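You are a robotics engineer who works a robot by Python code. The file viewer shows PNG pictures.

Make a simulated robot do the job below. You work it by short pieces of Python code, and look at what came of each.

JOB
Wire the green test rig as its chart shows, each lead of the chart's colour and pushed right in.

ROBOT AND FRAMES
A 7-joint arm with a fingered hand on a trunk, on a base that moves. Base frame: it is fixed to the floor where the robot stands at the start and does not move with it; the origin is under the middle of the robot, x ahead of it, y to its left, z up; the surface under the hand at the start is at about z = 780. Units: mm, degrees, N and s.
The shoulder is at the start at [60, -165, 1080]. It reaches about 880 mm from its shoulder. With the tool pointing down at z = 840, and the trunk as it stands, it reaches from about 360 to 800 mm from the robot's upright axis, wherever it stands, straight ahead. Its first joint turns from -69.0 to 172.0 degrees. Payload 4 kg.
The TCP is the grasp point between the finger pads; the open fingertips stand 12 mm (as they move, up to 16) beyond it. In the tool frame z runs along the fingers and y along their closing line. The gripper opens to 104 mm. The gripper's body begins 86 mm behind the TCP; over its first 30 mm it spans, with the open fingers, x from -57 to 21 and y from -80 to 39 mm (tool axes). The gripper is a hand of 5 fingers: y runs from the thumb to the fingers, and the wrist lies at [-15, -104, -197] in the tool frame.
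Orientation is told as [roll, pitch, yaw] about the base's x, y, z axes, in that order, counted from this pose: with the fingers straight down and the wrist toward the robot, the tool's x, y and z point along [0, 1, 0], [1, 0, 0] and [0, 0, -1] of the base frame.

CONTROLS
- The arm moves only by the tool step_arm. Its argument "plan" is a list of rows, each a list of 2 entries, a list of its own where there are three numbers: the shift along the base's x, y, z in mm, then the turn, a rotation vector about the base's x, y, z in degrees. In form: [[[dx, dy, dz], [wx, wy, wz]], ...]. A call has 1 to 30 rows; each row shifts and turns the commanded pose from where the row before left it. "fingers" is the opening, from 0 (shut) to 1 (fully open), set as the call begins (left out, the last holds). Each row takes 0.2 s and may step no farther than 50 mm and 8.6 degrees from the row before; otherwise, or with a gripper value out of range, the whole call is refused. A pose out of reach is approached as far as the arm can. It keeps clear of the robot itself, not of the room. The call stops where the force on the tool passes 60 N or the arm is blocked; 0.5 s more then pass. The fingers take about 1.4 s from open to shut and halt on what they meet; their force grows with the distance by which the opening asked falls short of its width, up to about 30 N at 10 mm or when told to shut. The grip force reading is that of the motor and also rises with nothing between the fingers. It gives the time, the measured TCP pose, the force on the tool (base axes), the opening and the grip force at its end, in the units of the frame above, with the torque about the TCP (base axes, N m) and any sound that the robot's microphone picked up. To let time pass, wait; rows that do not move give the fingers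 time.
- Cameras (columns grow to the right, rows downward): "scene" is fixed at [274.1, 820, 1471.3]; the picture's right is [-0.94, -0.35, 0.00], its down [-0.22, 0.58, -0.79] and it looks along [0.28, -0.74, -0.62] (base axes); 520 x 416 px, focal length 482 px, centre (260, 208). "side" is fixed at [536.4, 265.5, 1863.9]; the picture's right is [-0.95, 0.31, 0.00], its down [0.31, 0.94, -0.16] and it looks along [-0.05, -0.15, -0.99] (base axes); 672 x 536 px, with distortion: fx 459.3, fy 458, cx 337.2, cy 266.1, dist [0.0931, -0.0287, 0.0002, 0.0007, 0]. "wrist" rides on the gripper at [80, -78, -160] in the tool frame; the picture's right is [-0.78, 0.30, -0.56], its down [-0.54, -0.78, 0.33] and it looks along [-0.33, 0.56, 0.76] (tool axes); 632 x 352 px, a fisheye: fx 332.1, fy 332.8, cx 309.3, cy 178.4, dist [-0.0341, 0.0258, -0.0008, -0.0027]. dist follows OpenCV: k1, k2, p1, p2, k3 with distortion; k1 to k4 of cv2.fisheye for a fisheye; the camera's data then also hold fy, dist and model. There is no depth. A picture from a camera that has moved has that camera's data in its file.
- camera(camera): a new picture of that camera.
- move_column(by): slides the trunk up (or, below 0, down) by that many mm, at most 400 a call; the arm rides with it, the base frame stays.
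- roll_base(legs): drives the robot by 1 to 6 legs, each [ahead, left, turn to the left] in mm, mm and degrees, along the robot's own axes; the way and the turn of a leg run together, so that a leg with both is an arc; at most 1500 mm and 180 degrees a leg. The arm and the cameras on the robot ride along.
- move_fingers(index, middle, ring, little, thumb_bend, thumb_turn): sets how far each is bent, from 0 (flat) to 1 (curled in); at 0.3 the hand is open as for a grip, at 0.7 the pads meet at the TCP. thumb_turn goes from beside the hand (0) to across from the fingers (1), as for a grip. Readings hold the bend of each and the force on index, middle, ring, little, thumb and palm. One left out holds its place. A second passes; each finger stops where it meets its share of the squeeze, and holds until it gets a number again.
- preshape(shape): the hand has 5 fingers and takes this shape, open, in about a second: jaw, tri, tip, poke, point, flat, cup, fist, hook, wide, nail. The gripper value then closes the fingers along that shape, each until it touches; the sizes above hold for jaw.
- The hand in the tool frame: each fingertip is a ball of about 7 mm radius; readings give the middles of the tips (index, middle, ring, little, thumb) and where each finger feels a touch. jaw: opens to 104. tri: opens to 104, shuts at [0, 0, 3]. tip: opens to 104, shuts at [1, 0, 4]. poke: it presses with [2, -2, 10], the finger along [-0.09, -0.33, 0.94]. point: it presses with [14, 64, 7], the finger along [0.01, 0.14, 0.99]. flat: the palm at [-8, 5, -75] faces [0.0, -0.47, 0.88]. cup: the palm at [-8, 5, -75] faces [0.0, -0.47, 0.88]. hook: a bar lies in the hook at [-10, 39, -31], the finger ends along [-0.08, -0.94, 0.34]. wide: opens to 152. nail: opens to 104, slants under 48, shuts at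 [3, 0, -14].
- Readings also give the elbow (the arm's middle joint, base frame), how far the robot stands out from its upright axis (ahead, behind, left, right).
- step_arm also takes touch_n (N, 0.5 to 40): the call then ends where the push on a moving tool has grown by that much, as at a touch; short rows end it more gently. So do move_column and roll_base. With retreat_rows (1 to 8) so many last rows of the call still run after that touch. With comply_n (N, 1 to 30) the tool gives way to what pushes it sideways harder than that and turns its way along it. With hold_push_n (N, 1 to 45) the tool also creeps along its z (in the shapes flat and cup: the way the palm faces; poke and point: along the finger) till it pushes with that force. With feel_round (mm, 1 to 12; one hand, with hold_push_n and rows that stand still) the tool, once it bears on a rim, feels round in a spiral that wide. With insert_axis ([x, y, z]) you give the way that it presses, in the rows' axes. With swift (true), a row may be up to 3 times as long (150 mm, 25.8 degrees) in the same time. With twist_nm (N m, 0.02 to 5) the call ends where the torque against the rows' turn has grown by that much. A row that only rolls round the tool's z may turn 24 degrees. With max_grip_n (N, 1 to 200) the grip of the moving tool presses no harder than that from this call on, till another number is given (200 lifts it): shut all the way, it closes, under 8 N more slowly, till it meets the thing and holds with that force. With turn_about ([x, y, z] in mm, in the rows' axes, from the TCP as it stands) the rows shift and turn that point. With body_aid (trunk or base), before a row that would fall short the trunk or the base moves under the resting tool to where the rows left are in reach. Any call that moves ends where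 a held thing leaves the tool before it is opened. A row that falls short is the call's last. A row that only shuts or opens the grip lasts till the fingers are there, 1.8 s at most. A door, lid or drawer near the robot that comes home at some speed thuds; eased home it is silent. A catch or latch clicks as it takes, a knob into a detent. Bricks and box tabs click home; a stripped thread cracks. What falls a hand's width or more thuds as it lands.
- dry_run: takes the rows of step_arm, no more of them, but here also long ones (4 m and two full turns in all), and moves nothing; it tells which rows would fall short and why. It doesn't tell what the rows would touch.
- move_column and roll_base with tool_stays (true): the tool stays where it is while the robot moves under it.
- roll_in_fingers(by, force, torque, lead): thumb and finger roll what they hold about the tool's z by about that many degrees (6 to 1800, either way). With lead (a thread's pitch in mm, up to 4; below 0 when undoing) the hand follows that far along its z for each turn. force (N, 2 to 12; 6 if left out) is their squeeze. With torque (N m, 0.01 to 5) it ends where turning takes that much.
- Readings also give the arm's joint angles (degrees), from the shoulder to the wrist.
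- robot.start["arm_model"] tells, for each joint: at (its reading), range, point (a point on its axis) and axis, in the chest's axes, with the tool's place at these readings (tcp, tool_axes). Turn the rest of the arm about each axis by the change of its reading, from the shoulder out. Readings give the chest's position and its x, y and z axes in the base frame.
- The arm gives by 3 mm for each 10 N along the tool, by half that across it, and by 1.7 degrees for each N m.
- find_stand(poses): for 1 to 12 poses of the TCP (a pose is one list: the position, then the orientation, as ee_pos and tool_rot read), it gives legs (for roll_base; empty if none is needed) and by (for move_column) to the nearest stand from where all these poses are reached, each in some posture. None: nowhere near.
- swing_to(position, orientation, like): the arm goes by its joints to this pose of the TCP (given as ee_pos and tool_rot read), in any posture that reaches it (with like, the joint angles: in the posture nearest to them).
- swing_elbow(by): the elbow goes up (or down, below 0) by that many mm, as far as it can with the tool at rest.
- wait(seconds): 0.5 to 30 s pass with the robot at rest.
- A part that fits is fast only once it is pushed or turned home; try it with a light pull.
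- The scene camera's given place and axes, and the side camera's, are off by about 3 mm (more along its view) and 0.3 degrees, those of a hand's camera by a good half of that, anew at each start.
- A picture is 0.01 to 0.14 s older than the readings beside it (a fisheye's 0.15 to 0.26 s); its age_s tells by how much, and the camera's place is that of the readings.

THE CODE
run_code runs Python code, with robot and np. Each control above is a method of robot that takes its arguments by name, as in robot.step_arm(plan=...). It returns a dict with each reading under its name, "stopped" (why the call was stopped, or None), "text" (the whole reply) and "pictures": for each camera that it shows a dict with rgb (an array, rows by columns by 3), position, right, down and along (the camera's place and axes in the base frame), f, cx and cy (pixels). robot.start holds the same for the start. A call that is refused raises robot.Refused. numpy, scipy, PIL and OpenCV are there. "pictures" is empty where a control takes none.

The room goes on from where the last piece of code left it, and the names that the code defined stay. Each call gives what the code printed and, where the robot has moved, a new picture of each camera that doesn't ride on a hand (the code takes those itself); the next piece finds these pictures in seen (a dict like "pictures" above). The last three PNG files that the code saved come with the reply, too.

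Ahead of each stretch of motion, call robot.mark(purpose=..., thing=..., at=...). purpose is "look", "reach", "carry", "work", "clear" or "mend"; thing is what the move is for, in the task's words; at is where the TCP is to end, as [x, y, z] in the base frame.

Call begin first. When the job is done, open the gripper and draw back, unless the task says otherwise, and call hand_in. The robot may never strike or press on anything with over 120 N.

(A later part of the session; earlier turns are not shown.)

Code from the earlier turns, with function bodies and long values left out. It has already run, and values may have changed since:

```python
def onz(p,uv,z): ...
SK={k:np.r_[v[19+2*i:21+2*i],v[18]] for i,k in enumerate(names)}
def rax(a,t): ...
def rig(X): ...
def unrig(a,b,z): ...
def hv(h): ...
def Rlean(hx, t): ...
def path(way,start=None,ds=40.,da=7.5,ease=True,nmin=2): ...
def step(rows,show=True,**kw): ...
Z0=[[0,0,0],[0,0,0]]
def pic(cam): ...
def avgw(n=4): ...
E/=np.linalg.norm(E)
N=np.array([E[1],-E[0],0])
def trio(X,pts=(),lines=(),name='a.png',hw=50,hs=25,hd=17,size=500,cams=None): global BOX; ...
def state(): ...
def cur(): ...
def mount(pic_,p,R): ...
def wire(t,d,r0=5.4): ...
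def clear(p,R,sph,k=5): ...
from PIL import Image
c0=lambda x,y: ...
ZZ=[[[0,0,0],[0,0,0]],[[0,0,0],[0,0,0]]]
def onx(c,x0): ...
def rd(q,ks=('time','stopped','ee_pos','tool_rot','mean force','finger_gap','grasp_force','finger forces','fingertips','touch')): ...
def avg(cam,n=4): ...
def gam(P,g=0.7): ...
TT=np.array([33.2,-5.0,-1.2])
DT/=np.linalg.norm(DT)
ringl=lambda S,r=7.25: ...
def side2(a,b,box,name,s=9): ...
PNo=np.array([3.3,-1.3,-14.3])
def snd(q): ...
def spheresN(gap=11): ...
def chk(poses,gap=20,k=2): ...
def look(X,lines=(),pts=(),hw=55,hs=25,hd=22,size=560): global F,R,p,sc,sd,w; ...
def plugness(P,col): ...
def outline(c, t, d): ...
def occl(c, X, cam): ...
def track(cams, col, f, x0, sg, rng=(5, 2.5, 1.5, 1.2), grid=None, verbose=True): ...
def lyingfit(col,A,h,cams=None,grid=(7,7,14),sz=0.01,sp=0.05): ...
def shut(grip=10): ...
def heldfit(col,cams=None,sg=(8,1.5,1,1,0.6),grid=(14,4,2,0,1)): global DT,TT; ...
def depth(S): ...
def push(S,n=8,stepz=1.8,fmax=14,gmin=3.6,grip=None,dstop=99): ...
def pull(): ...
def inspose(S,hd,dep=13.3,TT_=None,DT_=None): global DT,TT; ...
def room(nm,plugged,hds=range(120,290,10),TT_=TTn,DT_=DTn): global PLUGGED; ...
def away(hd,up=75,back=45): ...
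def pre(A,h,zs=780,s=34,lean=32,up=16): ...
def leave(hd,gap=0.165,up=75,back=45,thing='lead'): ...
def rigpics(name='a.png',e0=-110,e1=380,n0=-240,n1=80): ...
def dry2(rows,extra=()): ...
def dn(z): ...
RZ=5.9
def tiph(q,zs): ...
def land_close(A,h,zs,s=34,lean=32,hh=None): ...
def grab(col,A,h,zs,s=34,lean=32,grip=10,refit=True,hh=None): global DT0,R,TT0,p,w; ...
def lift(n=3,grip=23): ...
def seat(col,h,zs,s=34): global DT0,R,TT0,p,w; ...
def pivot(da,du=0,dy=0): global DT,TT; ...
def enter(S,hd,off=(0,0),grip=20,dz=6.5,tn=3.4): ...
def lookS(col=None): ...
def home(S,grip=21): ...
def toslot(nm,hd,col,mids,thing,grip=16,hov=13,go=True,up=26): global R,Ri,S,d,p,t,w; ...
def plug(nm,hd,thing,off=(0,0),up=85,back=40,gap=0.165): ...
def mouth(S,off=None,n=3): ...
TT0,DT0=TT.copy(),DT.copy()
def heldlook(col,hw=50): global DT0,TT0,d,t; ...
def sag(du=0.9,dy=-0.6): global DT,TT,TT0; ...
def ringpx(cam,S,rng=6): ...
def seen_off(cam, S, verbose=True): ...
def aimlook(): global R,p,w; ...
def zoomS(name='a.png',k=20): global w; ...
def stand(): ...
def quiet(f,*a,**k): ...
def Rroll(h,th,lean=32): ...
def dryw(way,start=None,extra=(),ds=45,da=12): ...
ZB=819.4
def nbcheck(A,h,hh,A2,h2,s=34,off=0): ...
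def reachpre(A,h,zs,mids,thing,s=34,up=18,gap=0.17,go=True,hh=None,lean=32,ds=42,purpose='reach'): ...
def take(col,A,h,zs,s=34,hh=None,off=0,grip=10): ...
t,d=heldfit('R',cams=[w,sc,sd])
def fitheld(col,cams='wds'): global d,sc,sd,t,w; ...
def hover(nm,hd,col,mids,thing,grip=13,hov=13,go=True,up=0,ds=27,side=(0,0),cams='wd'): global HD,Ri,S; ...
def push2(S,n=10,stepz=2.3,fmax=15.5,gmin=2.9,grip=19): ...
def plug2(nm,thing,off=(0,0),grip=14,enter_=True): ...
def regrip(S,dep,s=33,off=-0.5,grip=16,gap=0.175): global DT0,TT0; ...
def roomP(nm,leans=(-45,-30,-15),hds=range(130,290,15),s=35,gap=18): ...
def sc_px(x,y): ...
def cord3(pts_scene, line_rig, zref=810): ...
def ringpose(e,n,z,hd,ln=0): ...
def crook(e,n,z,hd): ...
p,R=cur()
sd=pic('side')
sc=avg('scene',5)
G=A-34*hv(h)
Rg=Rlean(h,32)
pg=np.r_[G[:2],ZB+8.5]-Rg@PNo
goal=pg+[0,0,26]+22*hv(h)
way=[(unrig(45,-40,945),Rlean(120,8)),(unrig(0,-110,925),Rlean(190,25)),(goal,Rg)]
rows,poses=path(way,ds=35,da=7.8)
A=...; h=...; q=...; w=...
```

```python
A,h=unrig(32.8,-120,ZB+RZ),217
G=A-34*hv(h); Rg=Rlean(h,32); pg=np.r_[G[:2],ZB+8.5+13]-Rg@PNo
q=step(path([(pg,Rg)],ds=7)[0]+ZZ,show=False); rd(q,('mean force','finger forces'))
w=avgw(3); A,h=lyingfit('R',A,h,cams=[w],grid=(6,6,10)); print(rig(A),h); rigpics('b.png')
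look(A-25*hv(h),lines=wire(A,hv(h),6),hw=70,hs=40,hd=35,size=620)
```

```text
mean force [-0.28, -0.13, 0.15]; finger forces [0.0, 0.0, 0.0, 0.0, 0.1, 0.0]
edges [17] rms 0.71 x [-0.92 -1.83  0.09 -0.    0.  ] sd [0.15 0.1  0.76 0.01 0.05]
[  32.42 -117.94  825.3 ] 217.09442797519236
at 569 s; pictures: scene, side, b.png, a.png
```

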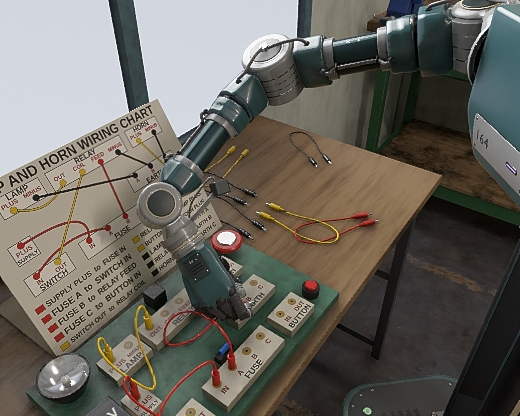

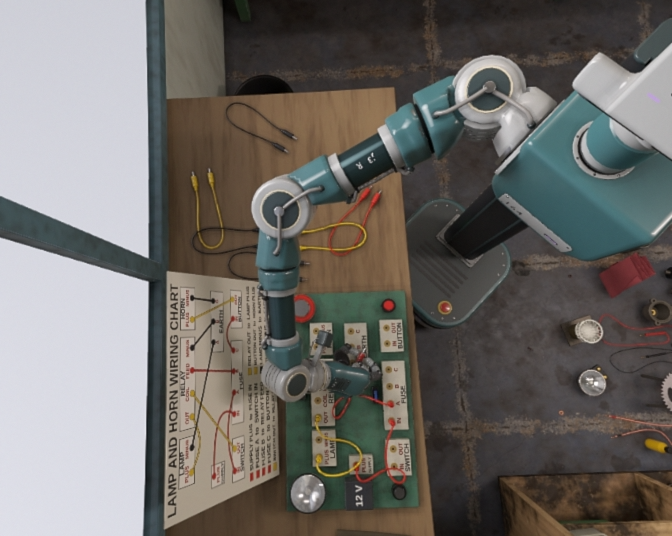

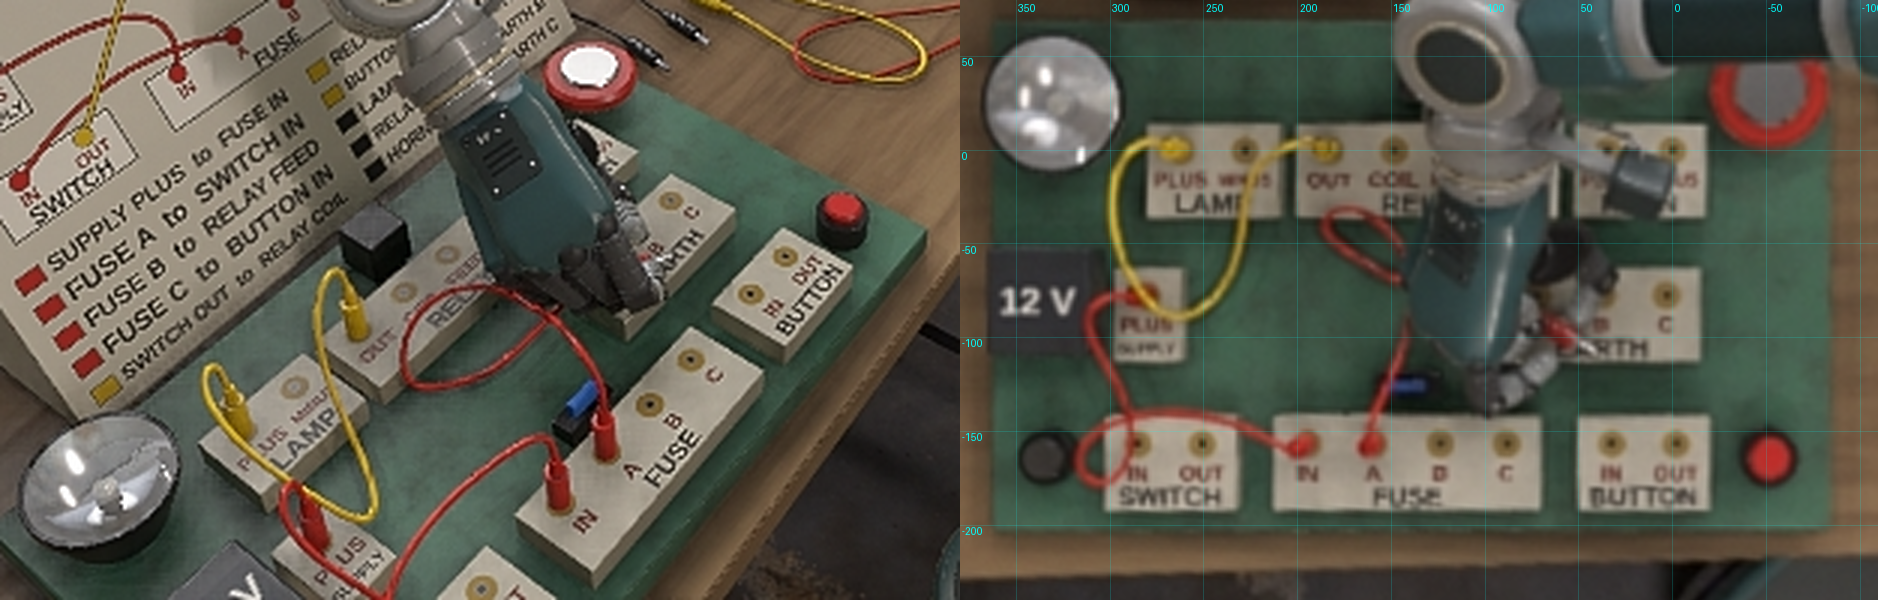

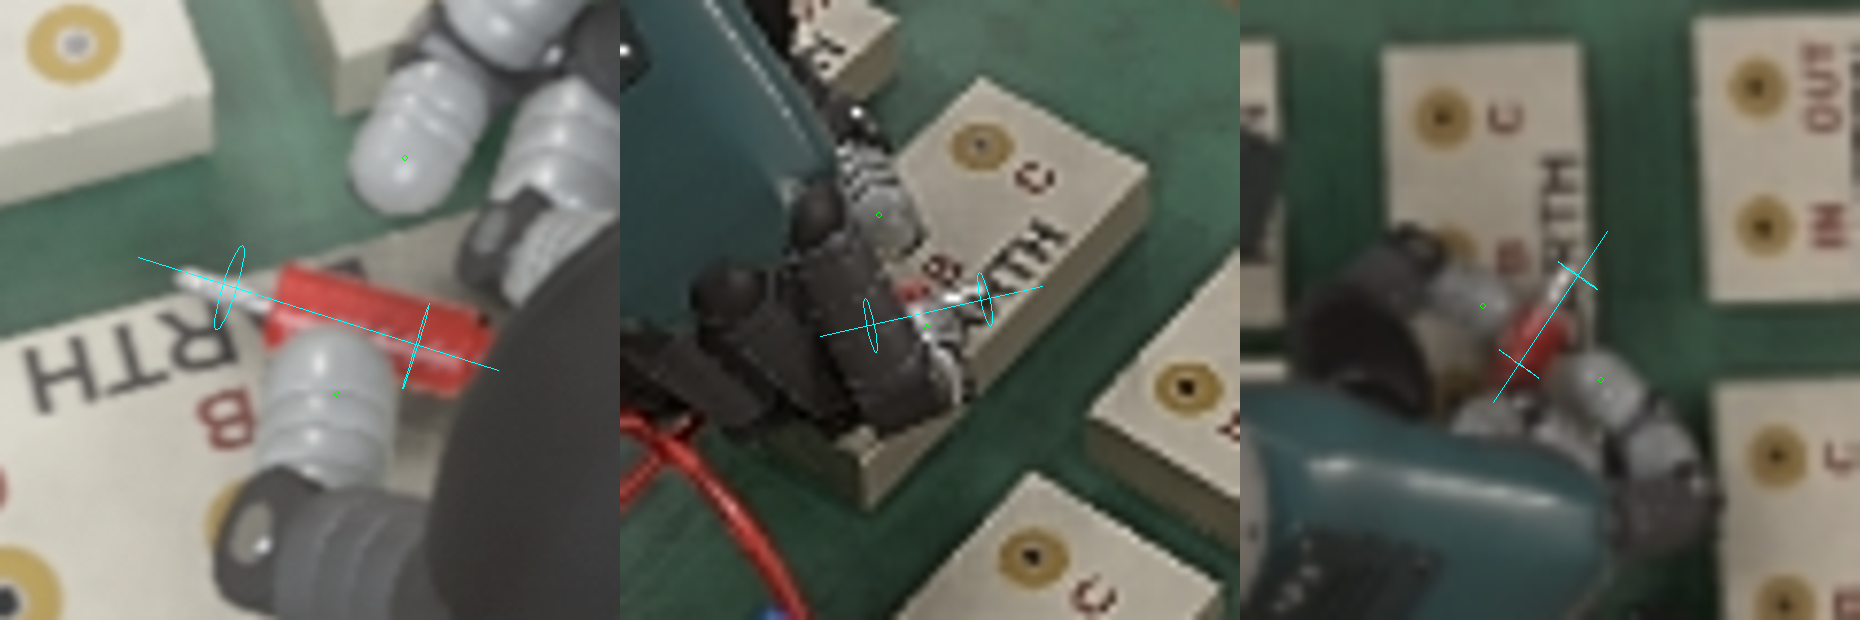

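```python
A,h=lyingfit('R',A-7*hv(h),h,cams=[w],grid=(4,4,8)); print(rig(A),h)
hh=h-14; G=A-34*hv(h); Rg=Rlean(hh,32); pg=np.r_[G[:2],ZB+8.5+7]-Rg@PNo
q=step(path([(pg,Rg)],ds=4,da=4)[0]+[Z0],show=False)
w=avgw(3); A,h=lyingfit('R',A,h,cams=[w],grid=(7,4,8)); print(rig(A),h)
look(A-25*hv(h),lines=wire(A,hv(h),6),hw=70,hs=40,hd=35,size=620)
```

```text
edges [16] rms 0.37 x [ 0.81  0.29  2.58 -0.    0.  ] sd [0.11 0.1  0.61 0.01 0.05]
[  36.86 -113.49  825.3 ] 219.671330420135
edges [21] rms 0.65 x [-6.98  0.54  5.15 -0.   -0.  ] sd [0.11 0.1  0.52 0.01 0.05]
[  41.68 -107.97  825.3 ] 224.81989664159605
at 570 s; pictures: scene, side, a.png
```

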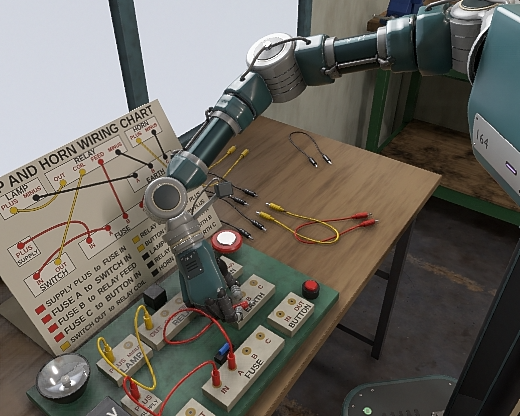

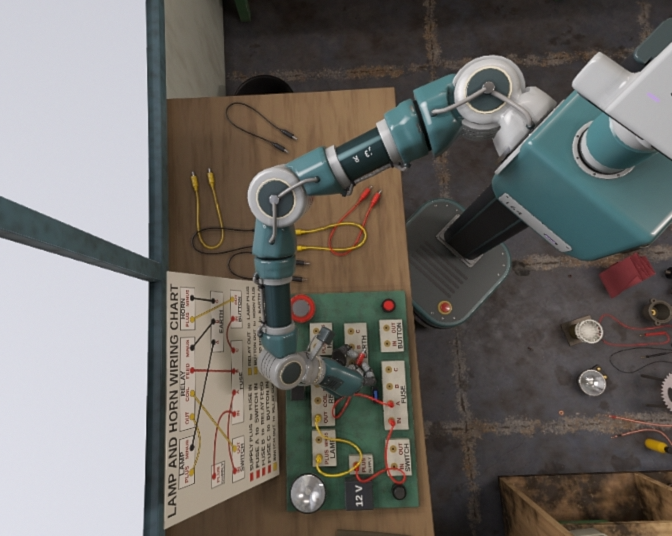

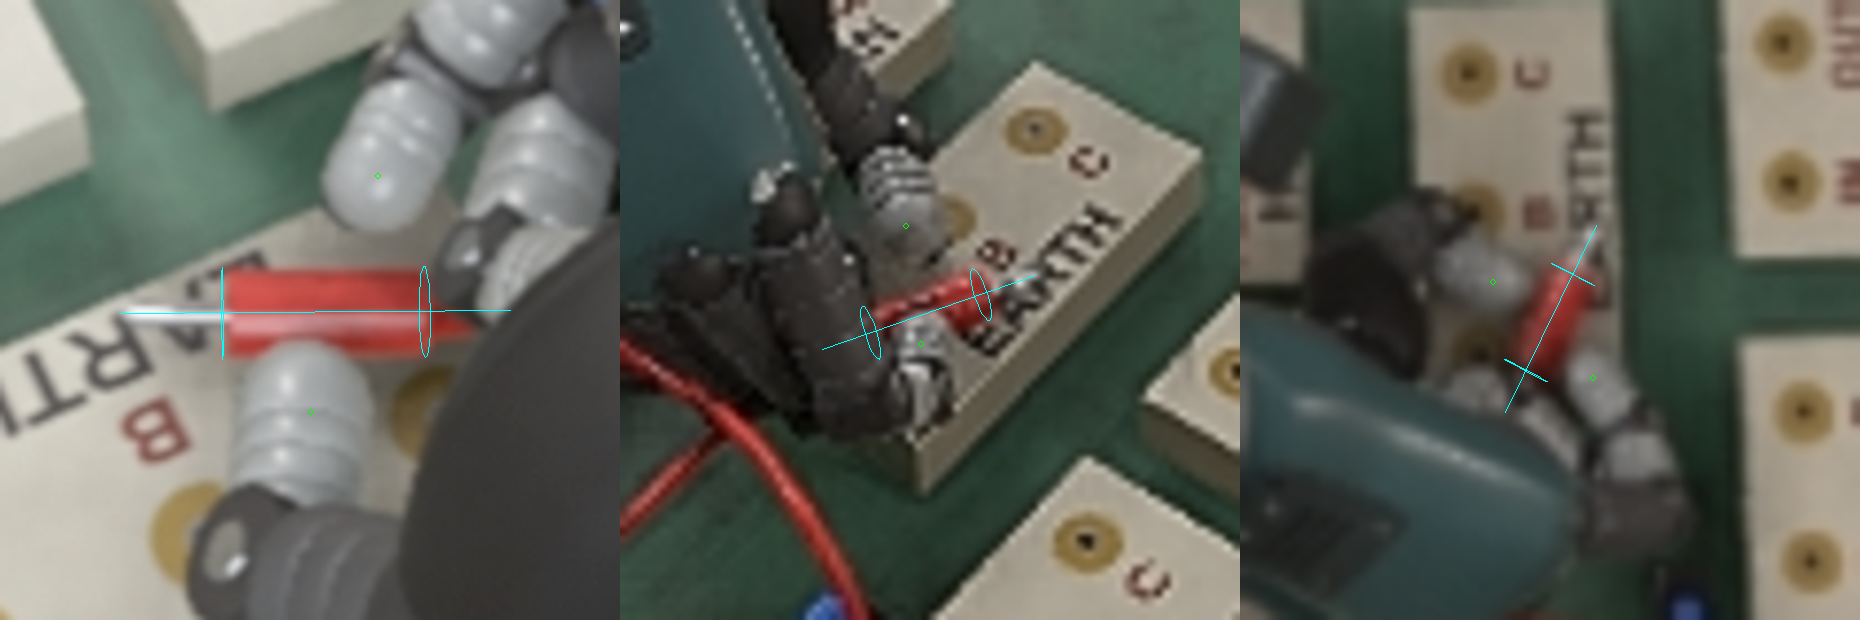

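```python
hh=h-16
q=land_close(A,h,ZB,s=36,hh=hh)
w=avgw(2); A1,h1=lyingfit('R',A-2*hv(h),h,cams=[w],grid=(7,4,8)); p,R=cur(); s_=(A1-(p+R@PNo))@hv(h1); print(rig(A1),h1,'s',s_)
if 27<s_<37.5 and np.mean(tiph(q,ZB))<11.2:
    q=shut(10); print(tiph(q,ZB)); A,h=seat('R',hh+4,ZB,s_)
else: look(A1-25*hv(h1),lines=wire(A1,hv(h1),6),hw=70,hs=40,hd=35,size=620)
```

```text
landed True tip heights [8.4, 8.6] [-0.3, 0.2, 0.6] [0.0, 0.0, 0.0, 0.1, 0.3, 0.0] None
edges [28] rms 0.63 x [ 3.14  0.27  2.99 -0.   -0.  ] sd [0.11 0.07 0.35 0.01 0.05]
[  40.16 -107.5   825.3 ] 227.81021956506146 s 37.323414282930464
ee_pos [505.2, 326.3, 813.2]; mean force [0.77, 0.04, 3.21]; finger_gap 7.4; grasp_force 9.9; finger forces [8.3, 0.1, 0.0, 0.0, 8.4, 0.0]; fingertips [[3.6, 9.8, -14.2], [-8.6, -2.5, -58.3], [-24.2, -5.9, -63.6], [-37.0, -5.7, -69.2], [3.2, -12.5, -15.7]]; touch [[2.4, 4.9, -12.4], None, None, None, [5.2, -7.0, -12.0]]
[7.8, 8.8]
edges [25] rms 0.59 x [ 0.24  0.07  1.63 -0.08  0.  ] sd [0.14 0.16 0.46 0.3  0.7 ]
TT [34.21 -5.53  6.86] DT [ 0.85 -0.1   0.52] s 37.6
at 574 s; pictures: scene, side, a.png
```

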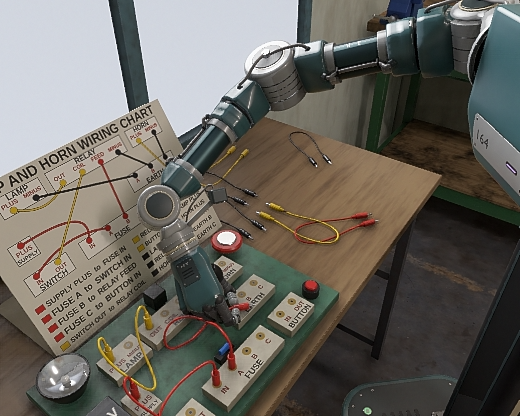

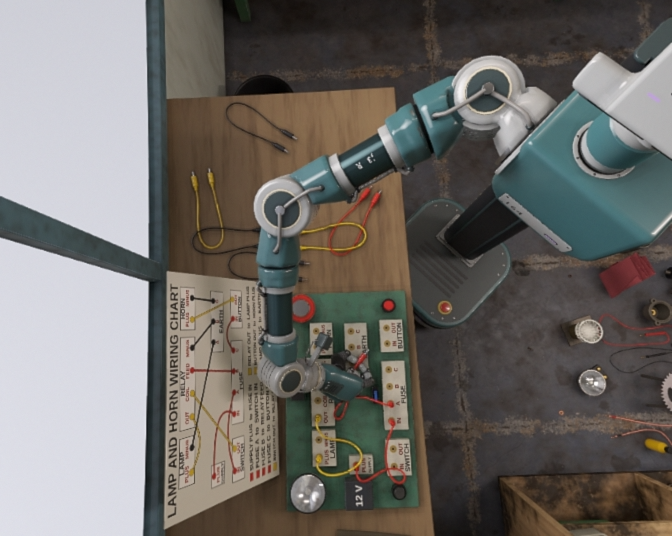

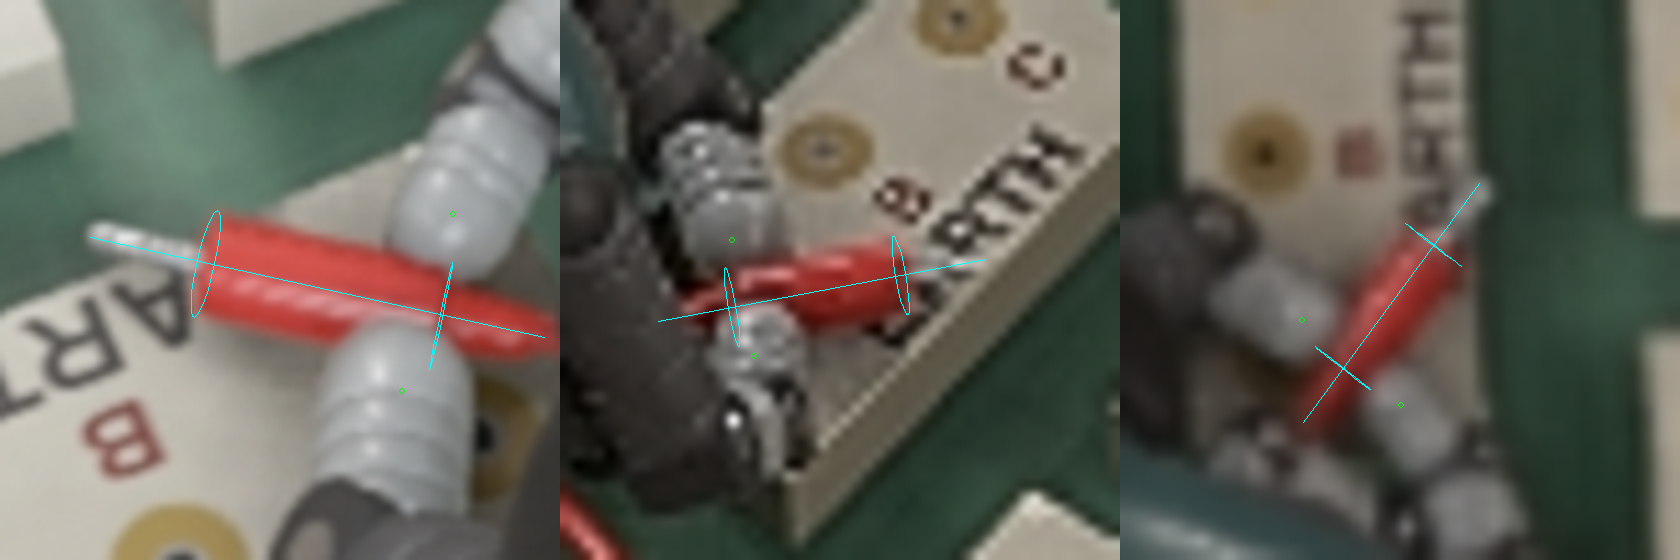

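```python
sag(0.6,-0.3); S=SK['SWITCH_IN']; HD=186; ph,Ri=inspose(S,HD,-9); pe=inspose(S,HD,13.3)[0]; print(clear(pe,Ri,spheresN(7),3))
p,R=cur(); r0=[[[0,0,z],[0,0,0]] for z in (4,9,15)]; sd_=-17*E-8*N
way=[(unrig(62,-108,915),Rlean(205,18)),(unrig(140,-165,975),Rlean(196,-18)),(unrig(240,-180,935),Rlean(188,-52)),(ph+sd_+[0,0,22],Ri),(ph+sd_*0.9+[0,0,3],Ri),(ph,Ri)]
rows,poses=path(way,start=(p+[0,0,28],R),ds=26,da=7.2); chk(poses[1:],7); print(len(rows))
if dry2(r0+rows,dn(22)):
    robot.mark(purpose='carry',thing='red lead, SWITCH IN',at=pe.tolist())
    q=step(r0,show=False); print(q['finger_gap'],q['finger forces'])
    q=step(rows+ZZ,max_grip_n=14,show=False); rd(q,('time','stopped','mean force','finger_gap','grasp_force','finger forces'))
    t0_,d0_=[x for x in (cur()[0]+cur()[1]@TT0,cur()[1]@DT0)]
    fitheld('R','wd'); lat,el,eu,s_=seen_off(w,S); print('as picked',t0_-S,'tip-socket',t-S,'dir',d,'sideways as seen %.1f'%((t-S)@lat-el))
    rigpics('b.png'); trio(t-12*d,lines=wire(t,d,6)+[ringl(S)],pts=[S],hw=50,hs=22,hd=22,size=620,cams=(gam(w,0.8),sd,sd))
```

```text
[(15.7, 'tIP', 'SWITCH'), (16.1, 'ttip', 'SWITCH'), (17.1, 'iDIP', 'knob')]
least clearance [((29.7, 'tP1', 'FUSE_IN'), 16), ((35.5, 'tIP', 'FUSE_IN'), 15), ((36.9, 'tMCP', 'FUSE_IN'), 17)]
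18
6.8 [7.6, 0.0, 0.0, 0.0, 7.3, 0.0]
time 580.3; stopped None; mean force [0.24, -0.28, -0.16]; finger_gap 4.9; grasp_force 6.3; finger forces [5.7, 0.1, 0.1, 0.1, 5.9, 0.1]
edges [9, 11] rms 0.79 x [-20.23   1.38   0.8    0.39  -0.77] sd [4.3  2.   0.2  0.79 0.37]
held: TT [39.32 -5.51 -4.41] a 11.5 b -3.9
ring seen: sideways 1.7 up -0.8 score 0.21
as picked [-1.6  -2.36  8.29] tip-socket [-14.46  -2.75   9.97] dir [-0.35  0.   -0.94] sideways as seen -5.9
at 580 s; pictures: scene, side, b.png, a.png
```

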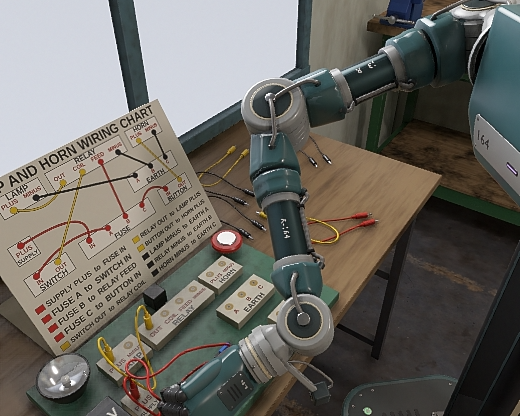

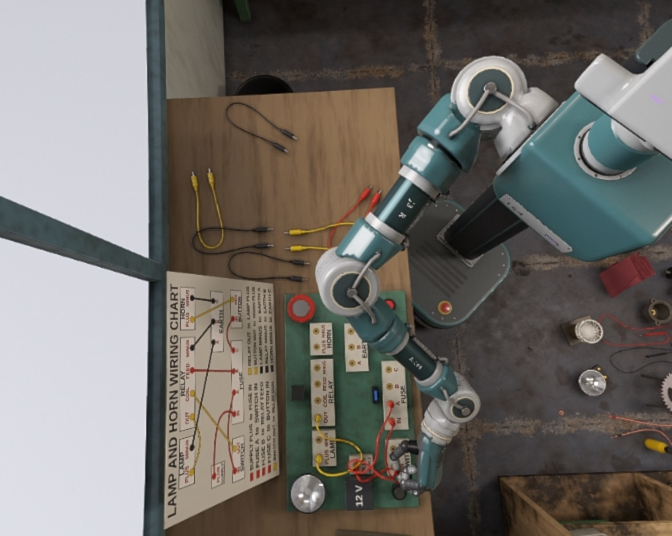

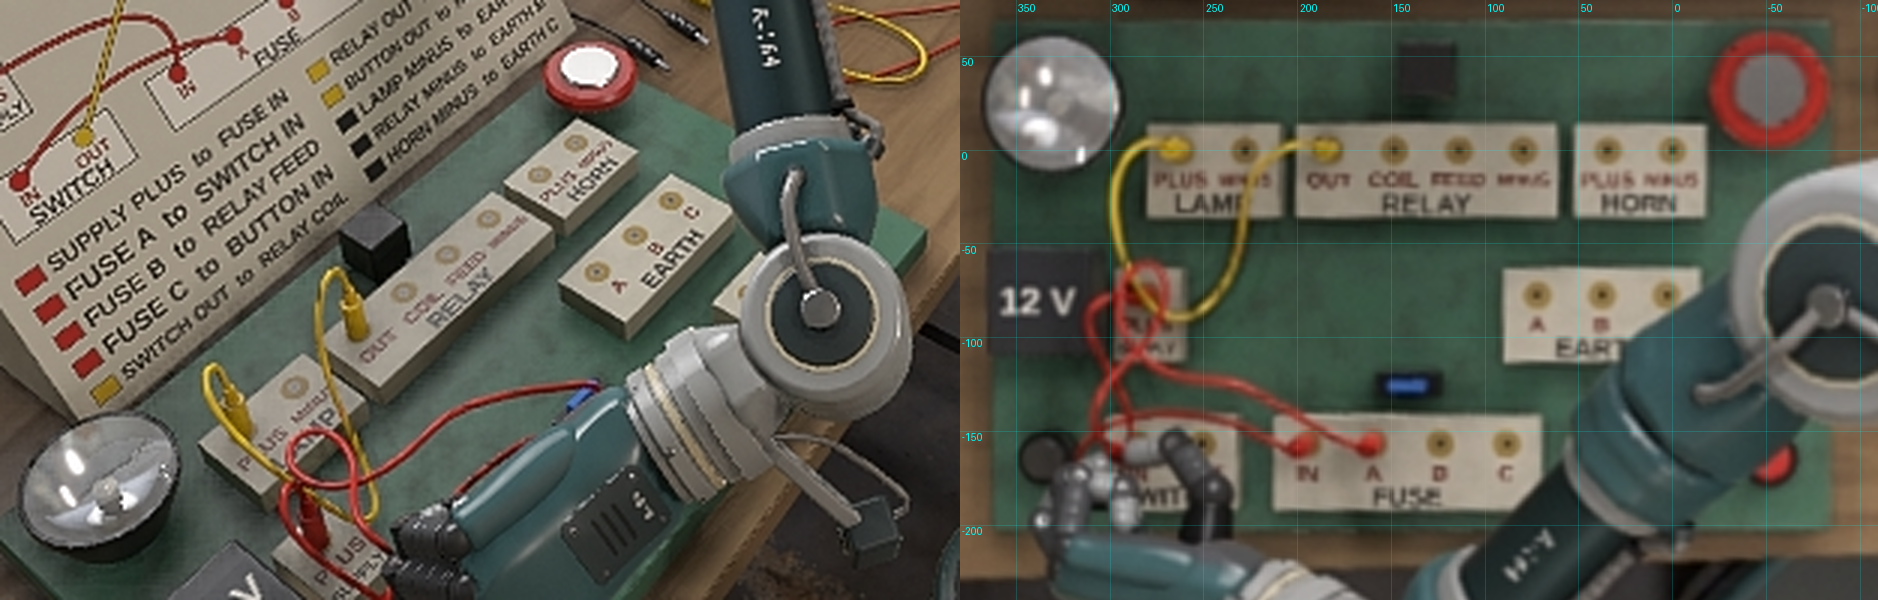

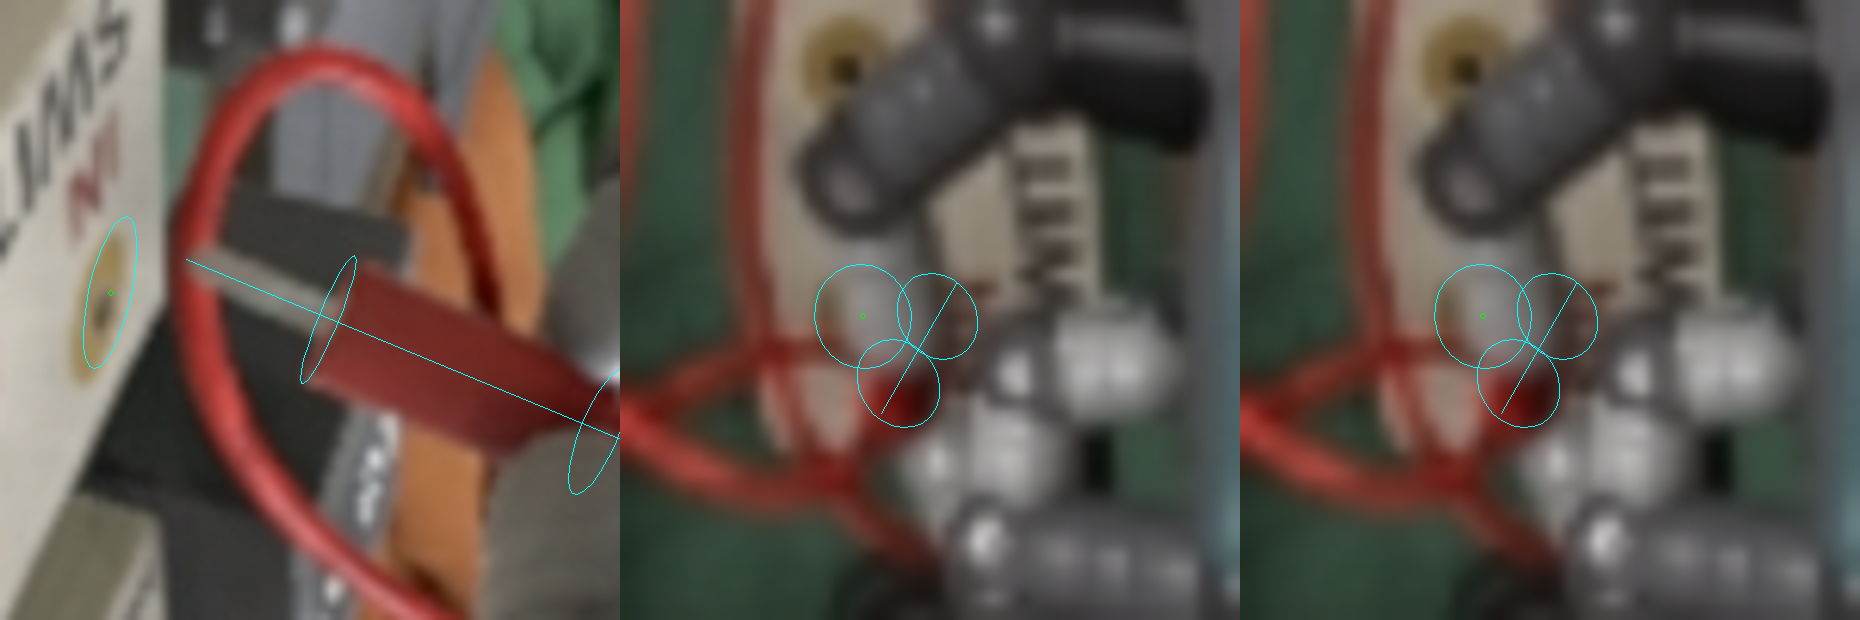

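```python
def aimfit(col,side=False,bprior=None,verbose=True):
    # the held plug in the hand's own frame, then tip against the ring as the same picture shows it
    global w,t,d,p,R
    p,R=cur(); w=mount(avgw(4),p,R); cams=[w]+([avg('side',3)] if side else [])
    t,d=heldfit(col,cams=cams,sg=(25,1.6,1.5,0.8,0.6),grid=(30,3,2,0,1))
    uv,s_=ringpx(w,S); c=w['position']; al=(S-c)*[1,1,0]; al/=np.linalg.norm(al); lat=np.cross(al,[0,0,1]); Sr=onz(w,uv,S[2])[0]; Tr=c+(t-c)*(S[2]-c[2])/(t[2]-c[2])
    r_=(Sr-c)*[1,1,0]; r_/=np.linalg.norm(r_); side_=(t-c)@np.cross(r_,[0,0,1])
    print('ring seen: side %.1f along %.1f score %.2f | tip-S %s | side as seen %.1f, along by model %.1f, along if touching %.1f | tilt %.0f'%((Sr-S)@lat,(Sr-S)@al,s_,t-S,side_,(t-S)@al,(Tr-Sr)@al,np.degrees(np.arccos(-d[2]))))
    return lat,al,side_,(t-S)@al,(Tr-Sr)@al
lat,al,s1,a1,a2=aimfit('R')
R2=rax(R[:,1],np.radians(6))@R
if (R2@DT)[2]>(R@DT)[2]: R2=rax(R[:,1],np.radians(-6))@R
off=((t-S)@lat-s1)*lat; print('off',off,R2@DT)
way=[(S+off-7*E-8*N+[0,0,5]-R2@TT,R2),(S+off+[0,0,3]-R2@TT,R2)]
robot.mark(purpose='work',thing='red lead, SWITCH IN',at=inspose(S,HD)[0].tolist())
q=step(path(way,ds=4,da=3,ease=False)[0]+ZZ,show=False,max_grip_n=18); rd(q,('mean force','finger_gap','finger forces'))
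lat,al,s1,a1,a2=aimfit('R',side=True); trio(S+[0,0,14],lines=wire(t,d,6)+[ringl(S)],pts=[S],hw=45,hs=22,hd=22,size=800,cams=(gam(w,0.8),avg('side',3),sd)); Image.open('a.png').crop((0,0,1600,800)).save('a.png')
```

```text
edges [9] rms 0.92 x [-20.24   0.54   2.73   0.81  -0.92] sd [3.39 1.49 0.22 0.68 0.39]
held: TT [40.94 -6.38 -3.72] a 11.4 b -4.8
ring seen: side 1.1 along -9.8 score 0.21 | tip-S [-14.7   -3.47   8.15] | side as seen -4.9, along by model -14.6, along if touching 27.4 | tilt 21
off [ 0.52 -0.98  0.  ] [-0.25 -0.   -0.97]
mean force [0.05, -0.23, -0.48]; finger_gap 4.8; finger forces [7.2, 0.0, 0.0, 0.1, 7.3, 0.1]
edges [10, 6] rms 0.92 x [-15.32   0.89   2.49   0.68   0.65] sd [2.88 1.4  0.22 0.61 0.31]
held: TT [40.09 -4.66 -0.45] a 16.4 b -4.6
ring seen: side -0.6 along -12.4 score 0.16 | tip-S [4.93 2.85 3.48] | side as seen 0.5, along by model 5.7, along if touching 41.2 | tilt 10
at 582 s; pictures: scene, side, a.png
```

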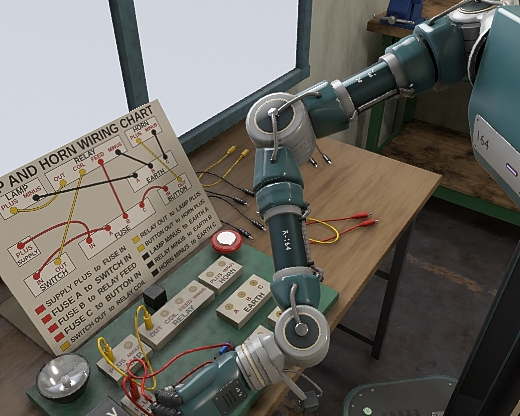

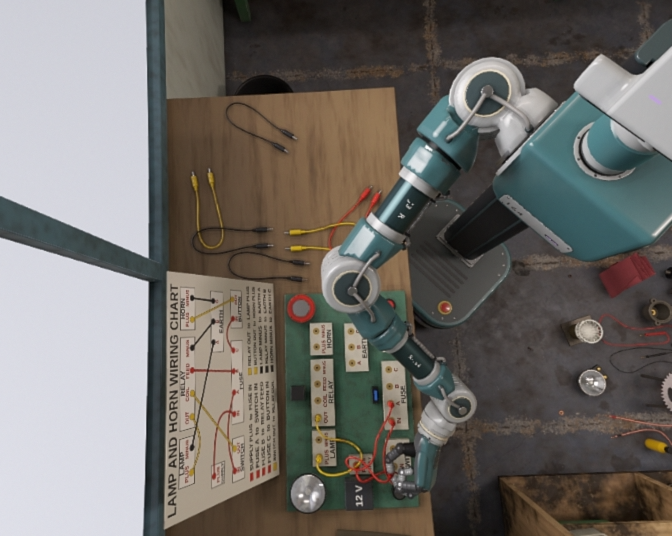

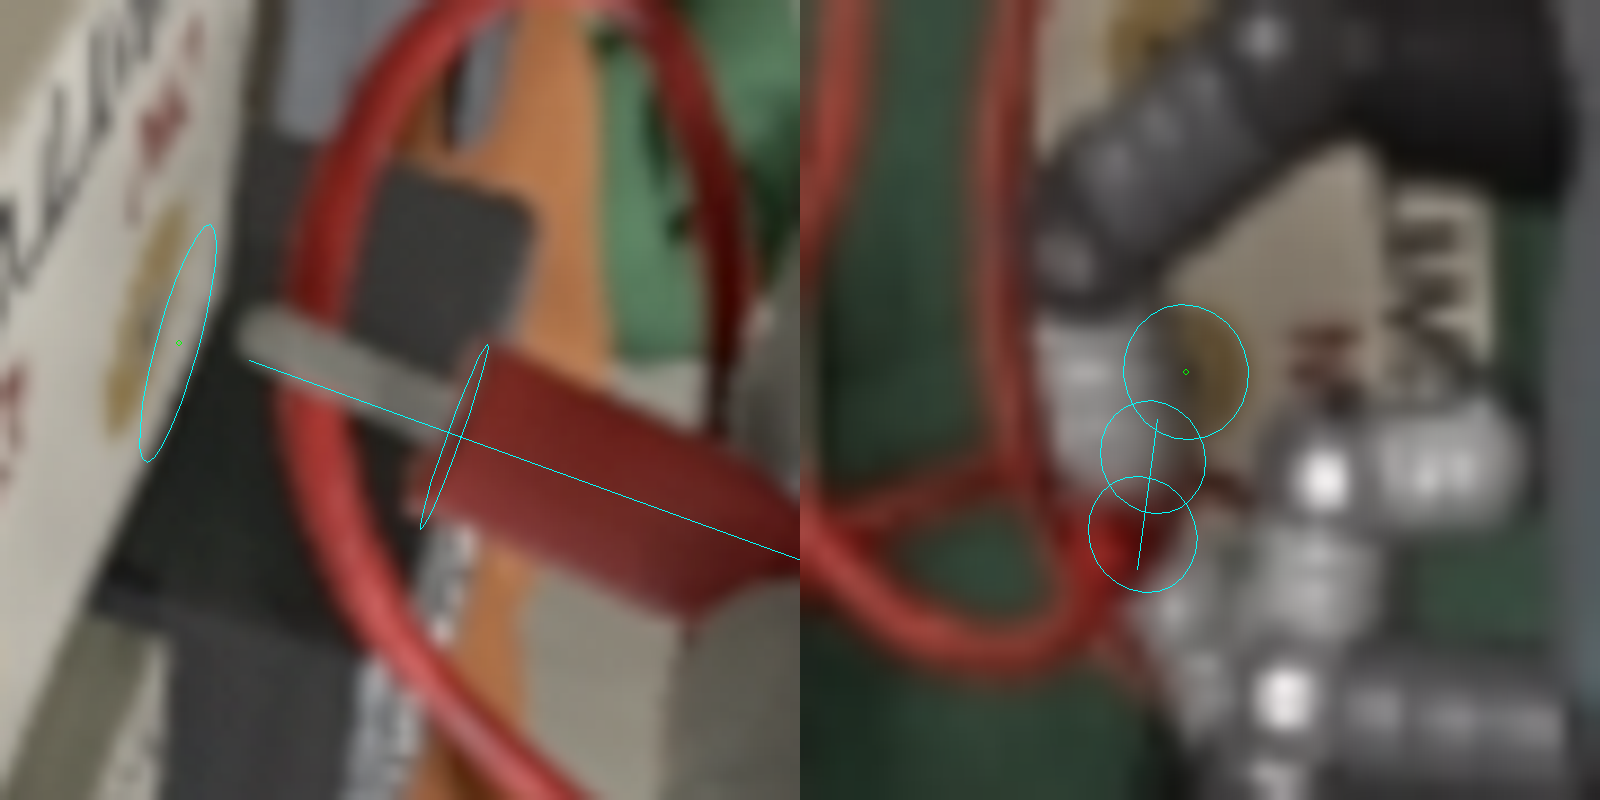

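```python
def plugness(P,col):
    I=P['rgb'].astype(float)+4; r,g,b=I[...,0],I[...,1],I[...,2]
    if col=='R': return np.clip((r-np.maximum(g,b)-0.9*np.maximum(g-b,0))/(r+12),0,1)
    if col=='Y': return np.clip((np.minimum(r,g*1.15)-b-1.2*np.maximum(r-g*1.25,0))/(r+20),0,1)
    return np.clip(1-np.sqrt((r+g+b)/3/200),0,1)
def aimfit(col,side=False,show=True):
    global w,t,d,p,R
    p,R=cur(); w=avgw(5); cams=[w]+([avg('side',3)] if side else [])
    t,d=heldfit(col,cams=cams,sg=(25,1.6,1.5,0.8,0.6),grid=(30,3,2,0,1))
    uv,s_=ringpx(w,S); c=w['position']; al=(S-c)*[1,1,0]; al/=np.linalg.norm(al); lat=np.cross(al,[0,0,1]); Sr=onz(w,uv,S[2])[0]; Tr=c+(t-c)*(S[2]-c[2])/(t[2]-c[2])
    r_=(Sr-c)*[1,1,0]; r_/=np.linalg.norm(r_); side_=(t-c)@np.cross(r_,[0,0,1])
    print('ring seen: side %.1f along %.1f score %.2f | tip-S %s | side as seen %.1f, along by model %.1f, along if touching %.1f | tilt %.0f'%((Sr-S)@lat,(Sr-S)@al,s_,t-S,side_,(t-S)@al,(Tr-Sr)@al,np.degrees(np.arccos(-d[2]))))
    if show:
        trio(S+[0,0,16],lines=wire(t,d,6)+[ringl(S)],pts=[S],hw=48,hs=22,hd=20,size=700,cams=(gam(w,0.8),avg('scene',2),avg('side',2)))
    return lat,al,side_,(t-S)@al,(Tr-Sr)@al
lat,al,s1,a1,a2=aimfit('R')
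```

```text
edges [13] rms 0.79 x [-14.63   1.05   0.3    0.35   0.06] sd [3.11 1.48 0.24 0.68 0.32]
held: TT [38.   -4.98 -0.93] a 17.1 b -4.4
ring seen: side -0.2 along -1.7 score 0.16 | tip-S [5.44 2.36 5.53] | side as seen 0.7, along by model 5.9, along if touching 44.8 | tilt 9
at 582 s; pictures: none, as the robot has not moved
```

```python
def down(dv,n=7,tn=4.0):
    dv=np.array(dv,float); k=max(1,int(np.ceil(np.linalg.norm(dv[:2])/2.2)))
    q=step([[(dv/k).tolist(),[0,0,0]]]*k+dn(1.15)*n+ZZ,touch_n=tn,show=False); rd(q,('mean force','wrist_force','finger_gap','finger forces')); print('stopped',q['stopped'] is not None,'depth %.1f'%depth(S)); return q
q=down(-4.6*al-0.7*lat+[0,0,-2],n=7)
def aimshow(): trio(S+[0,0,16],lines=wire(t,d,6)+[ringl(S)],pts=[S],hw=42,hs=22,hd=20,size=640,cams=(gam(w,0.8),avg('scene',2),avg('side',2)))
lat,al,s1,a1,a2=aimfit('R',show=False); aimshow(); zoomS('b.png')
```

```text
mean force None; wrist_force [0.5, 0.1, -0.3]; finger_gap 4.9; finger forces [11.4, 0.0, 0.0, 0.1, 11.6, 0.0]
stopped True depth -0.1
edges [10] rms 0.79 x [-22.62   0.35   0.     0.83  -0.94] sd [3.15 1.51 0.21 0.69 0.33]
held: TT [38.54 -6.24 -5.78] a 9.0 b -4.9
ring seen: side 0.5 along -0.9 score 0.13 | tip-S [-3.93 -1.28  1.64] | side as seen -1.2, along by model -4.1, along if touching 8.1 | tilt 17
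at 584 s; pictures: scene, side, a.png, b.png
```

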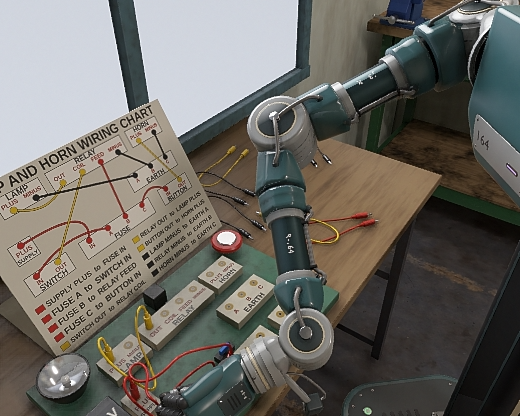

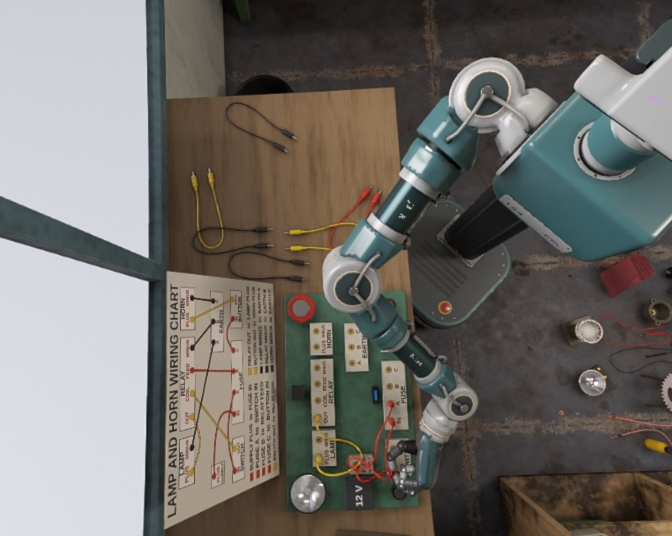

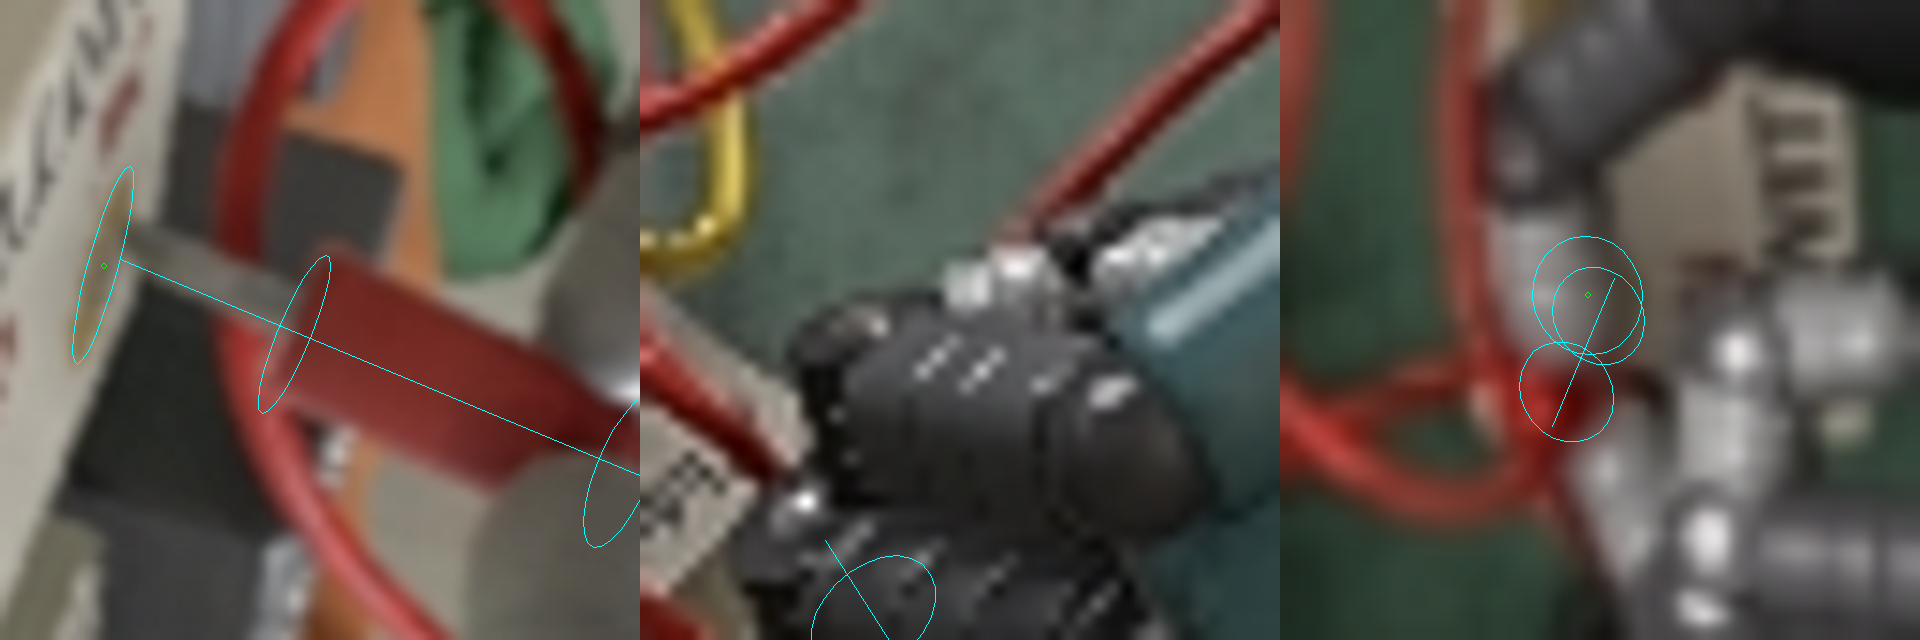

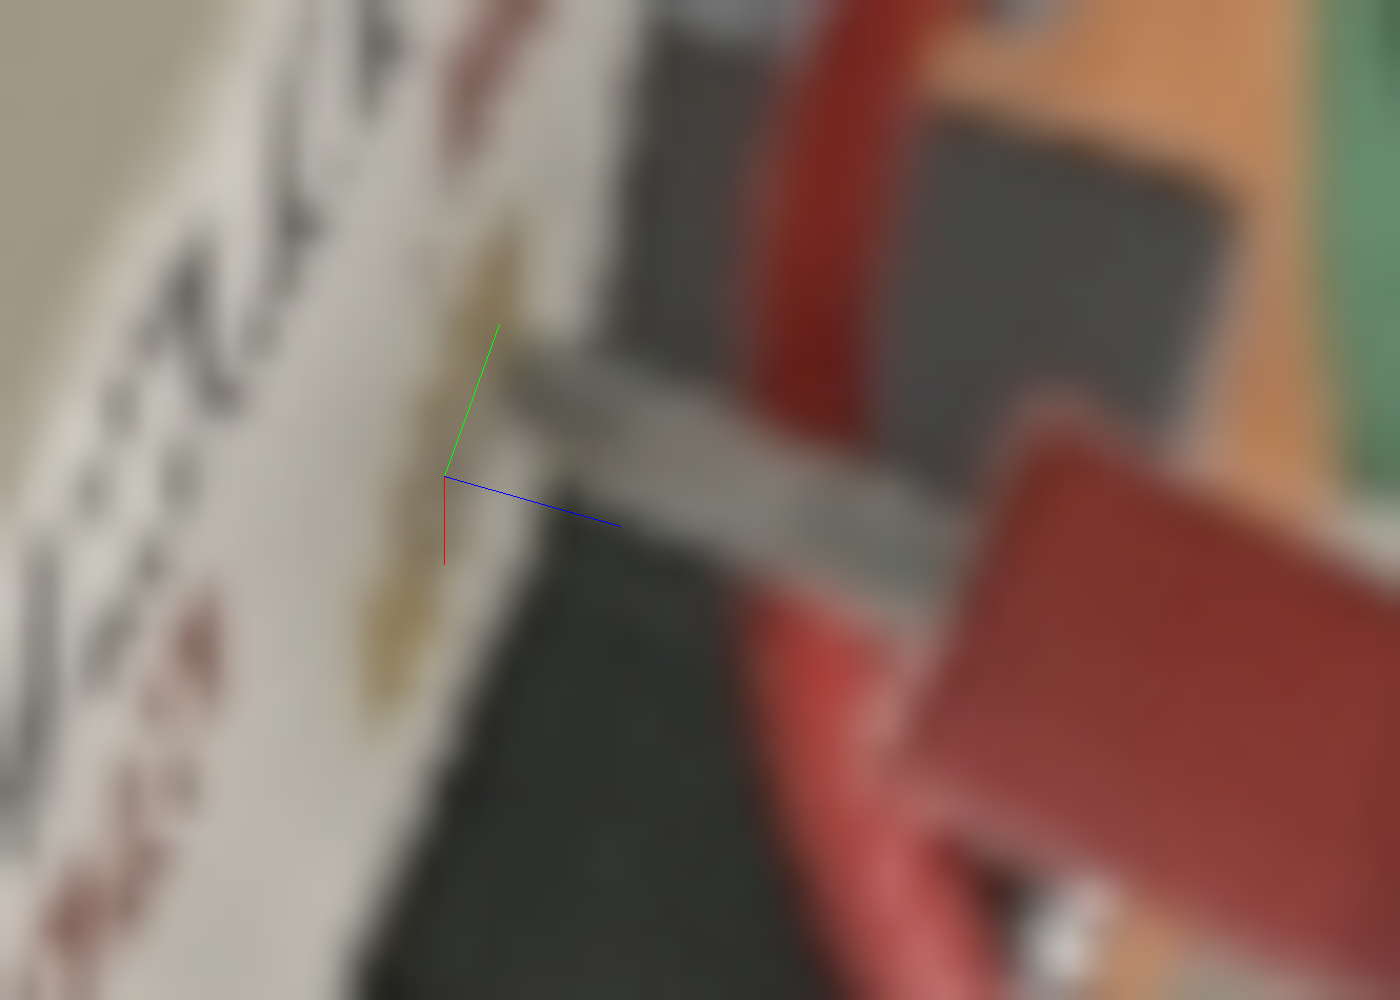

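```python
q=down(3.1*lat-0.8*al+[0,0,0.4],n=5); print(state()['parts'])
lat,al,s1,a1,a2=aimfit('R',show=False); zoomS('b.png')
```

```text
mean force [-0.04, -0.02, 3.08]; wrist_force [0.5, -1.1, 3.1]; finger_gap 4.0; finger forces [15.2, 0.0, 0.0, 0.0, 15.4, 0.0]
stopped False depth 1.6
(array([525.6, 552.4, 851.5]), array([525.59, 553.04, 849.44]), array([524.99, 551.52, 849.09]))
edges [11] rms 0.68 x [-16.55   0.94  -0.88   0.31   0.01] sd [3.11 1.47 0.21 0.68 0.32]
held: TT [37.22 -4.98 -2.49] a 15.2 b -4.5
ring seen: side 0.6 along -4.5 score 0.12 | tip-S [ 1.14 -1.97 -1.77] | side as seen 1.7, along by model 0.0, along if touching -8.0 | tilt 11
at 586 s; pictures: scene, side, b.png
```

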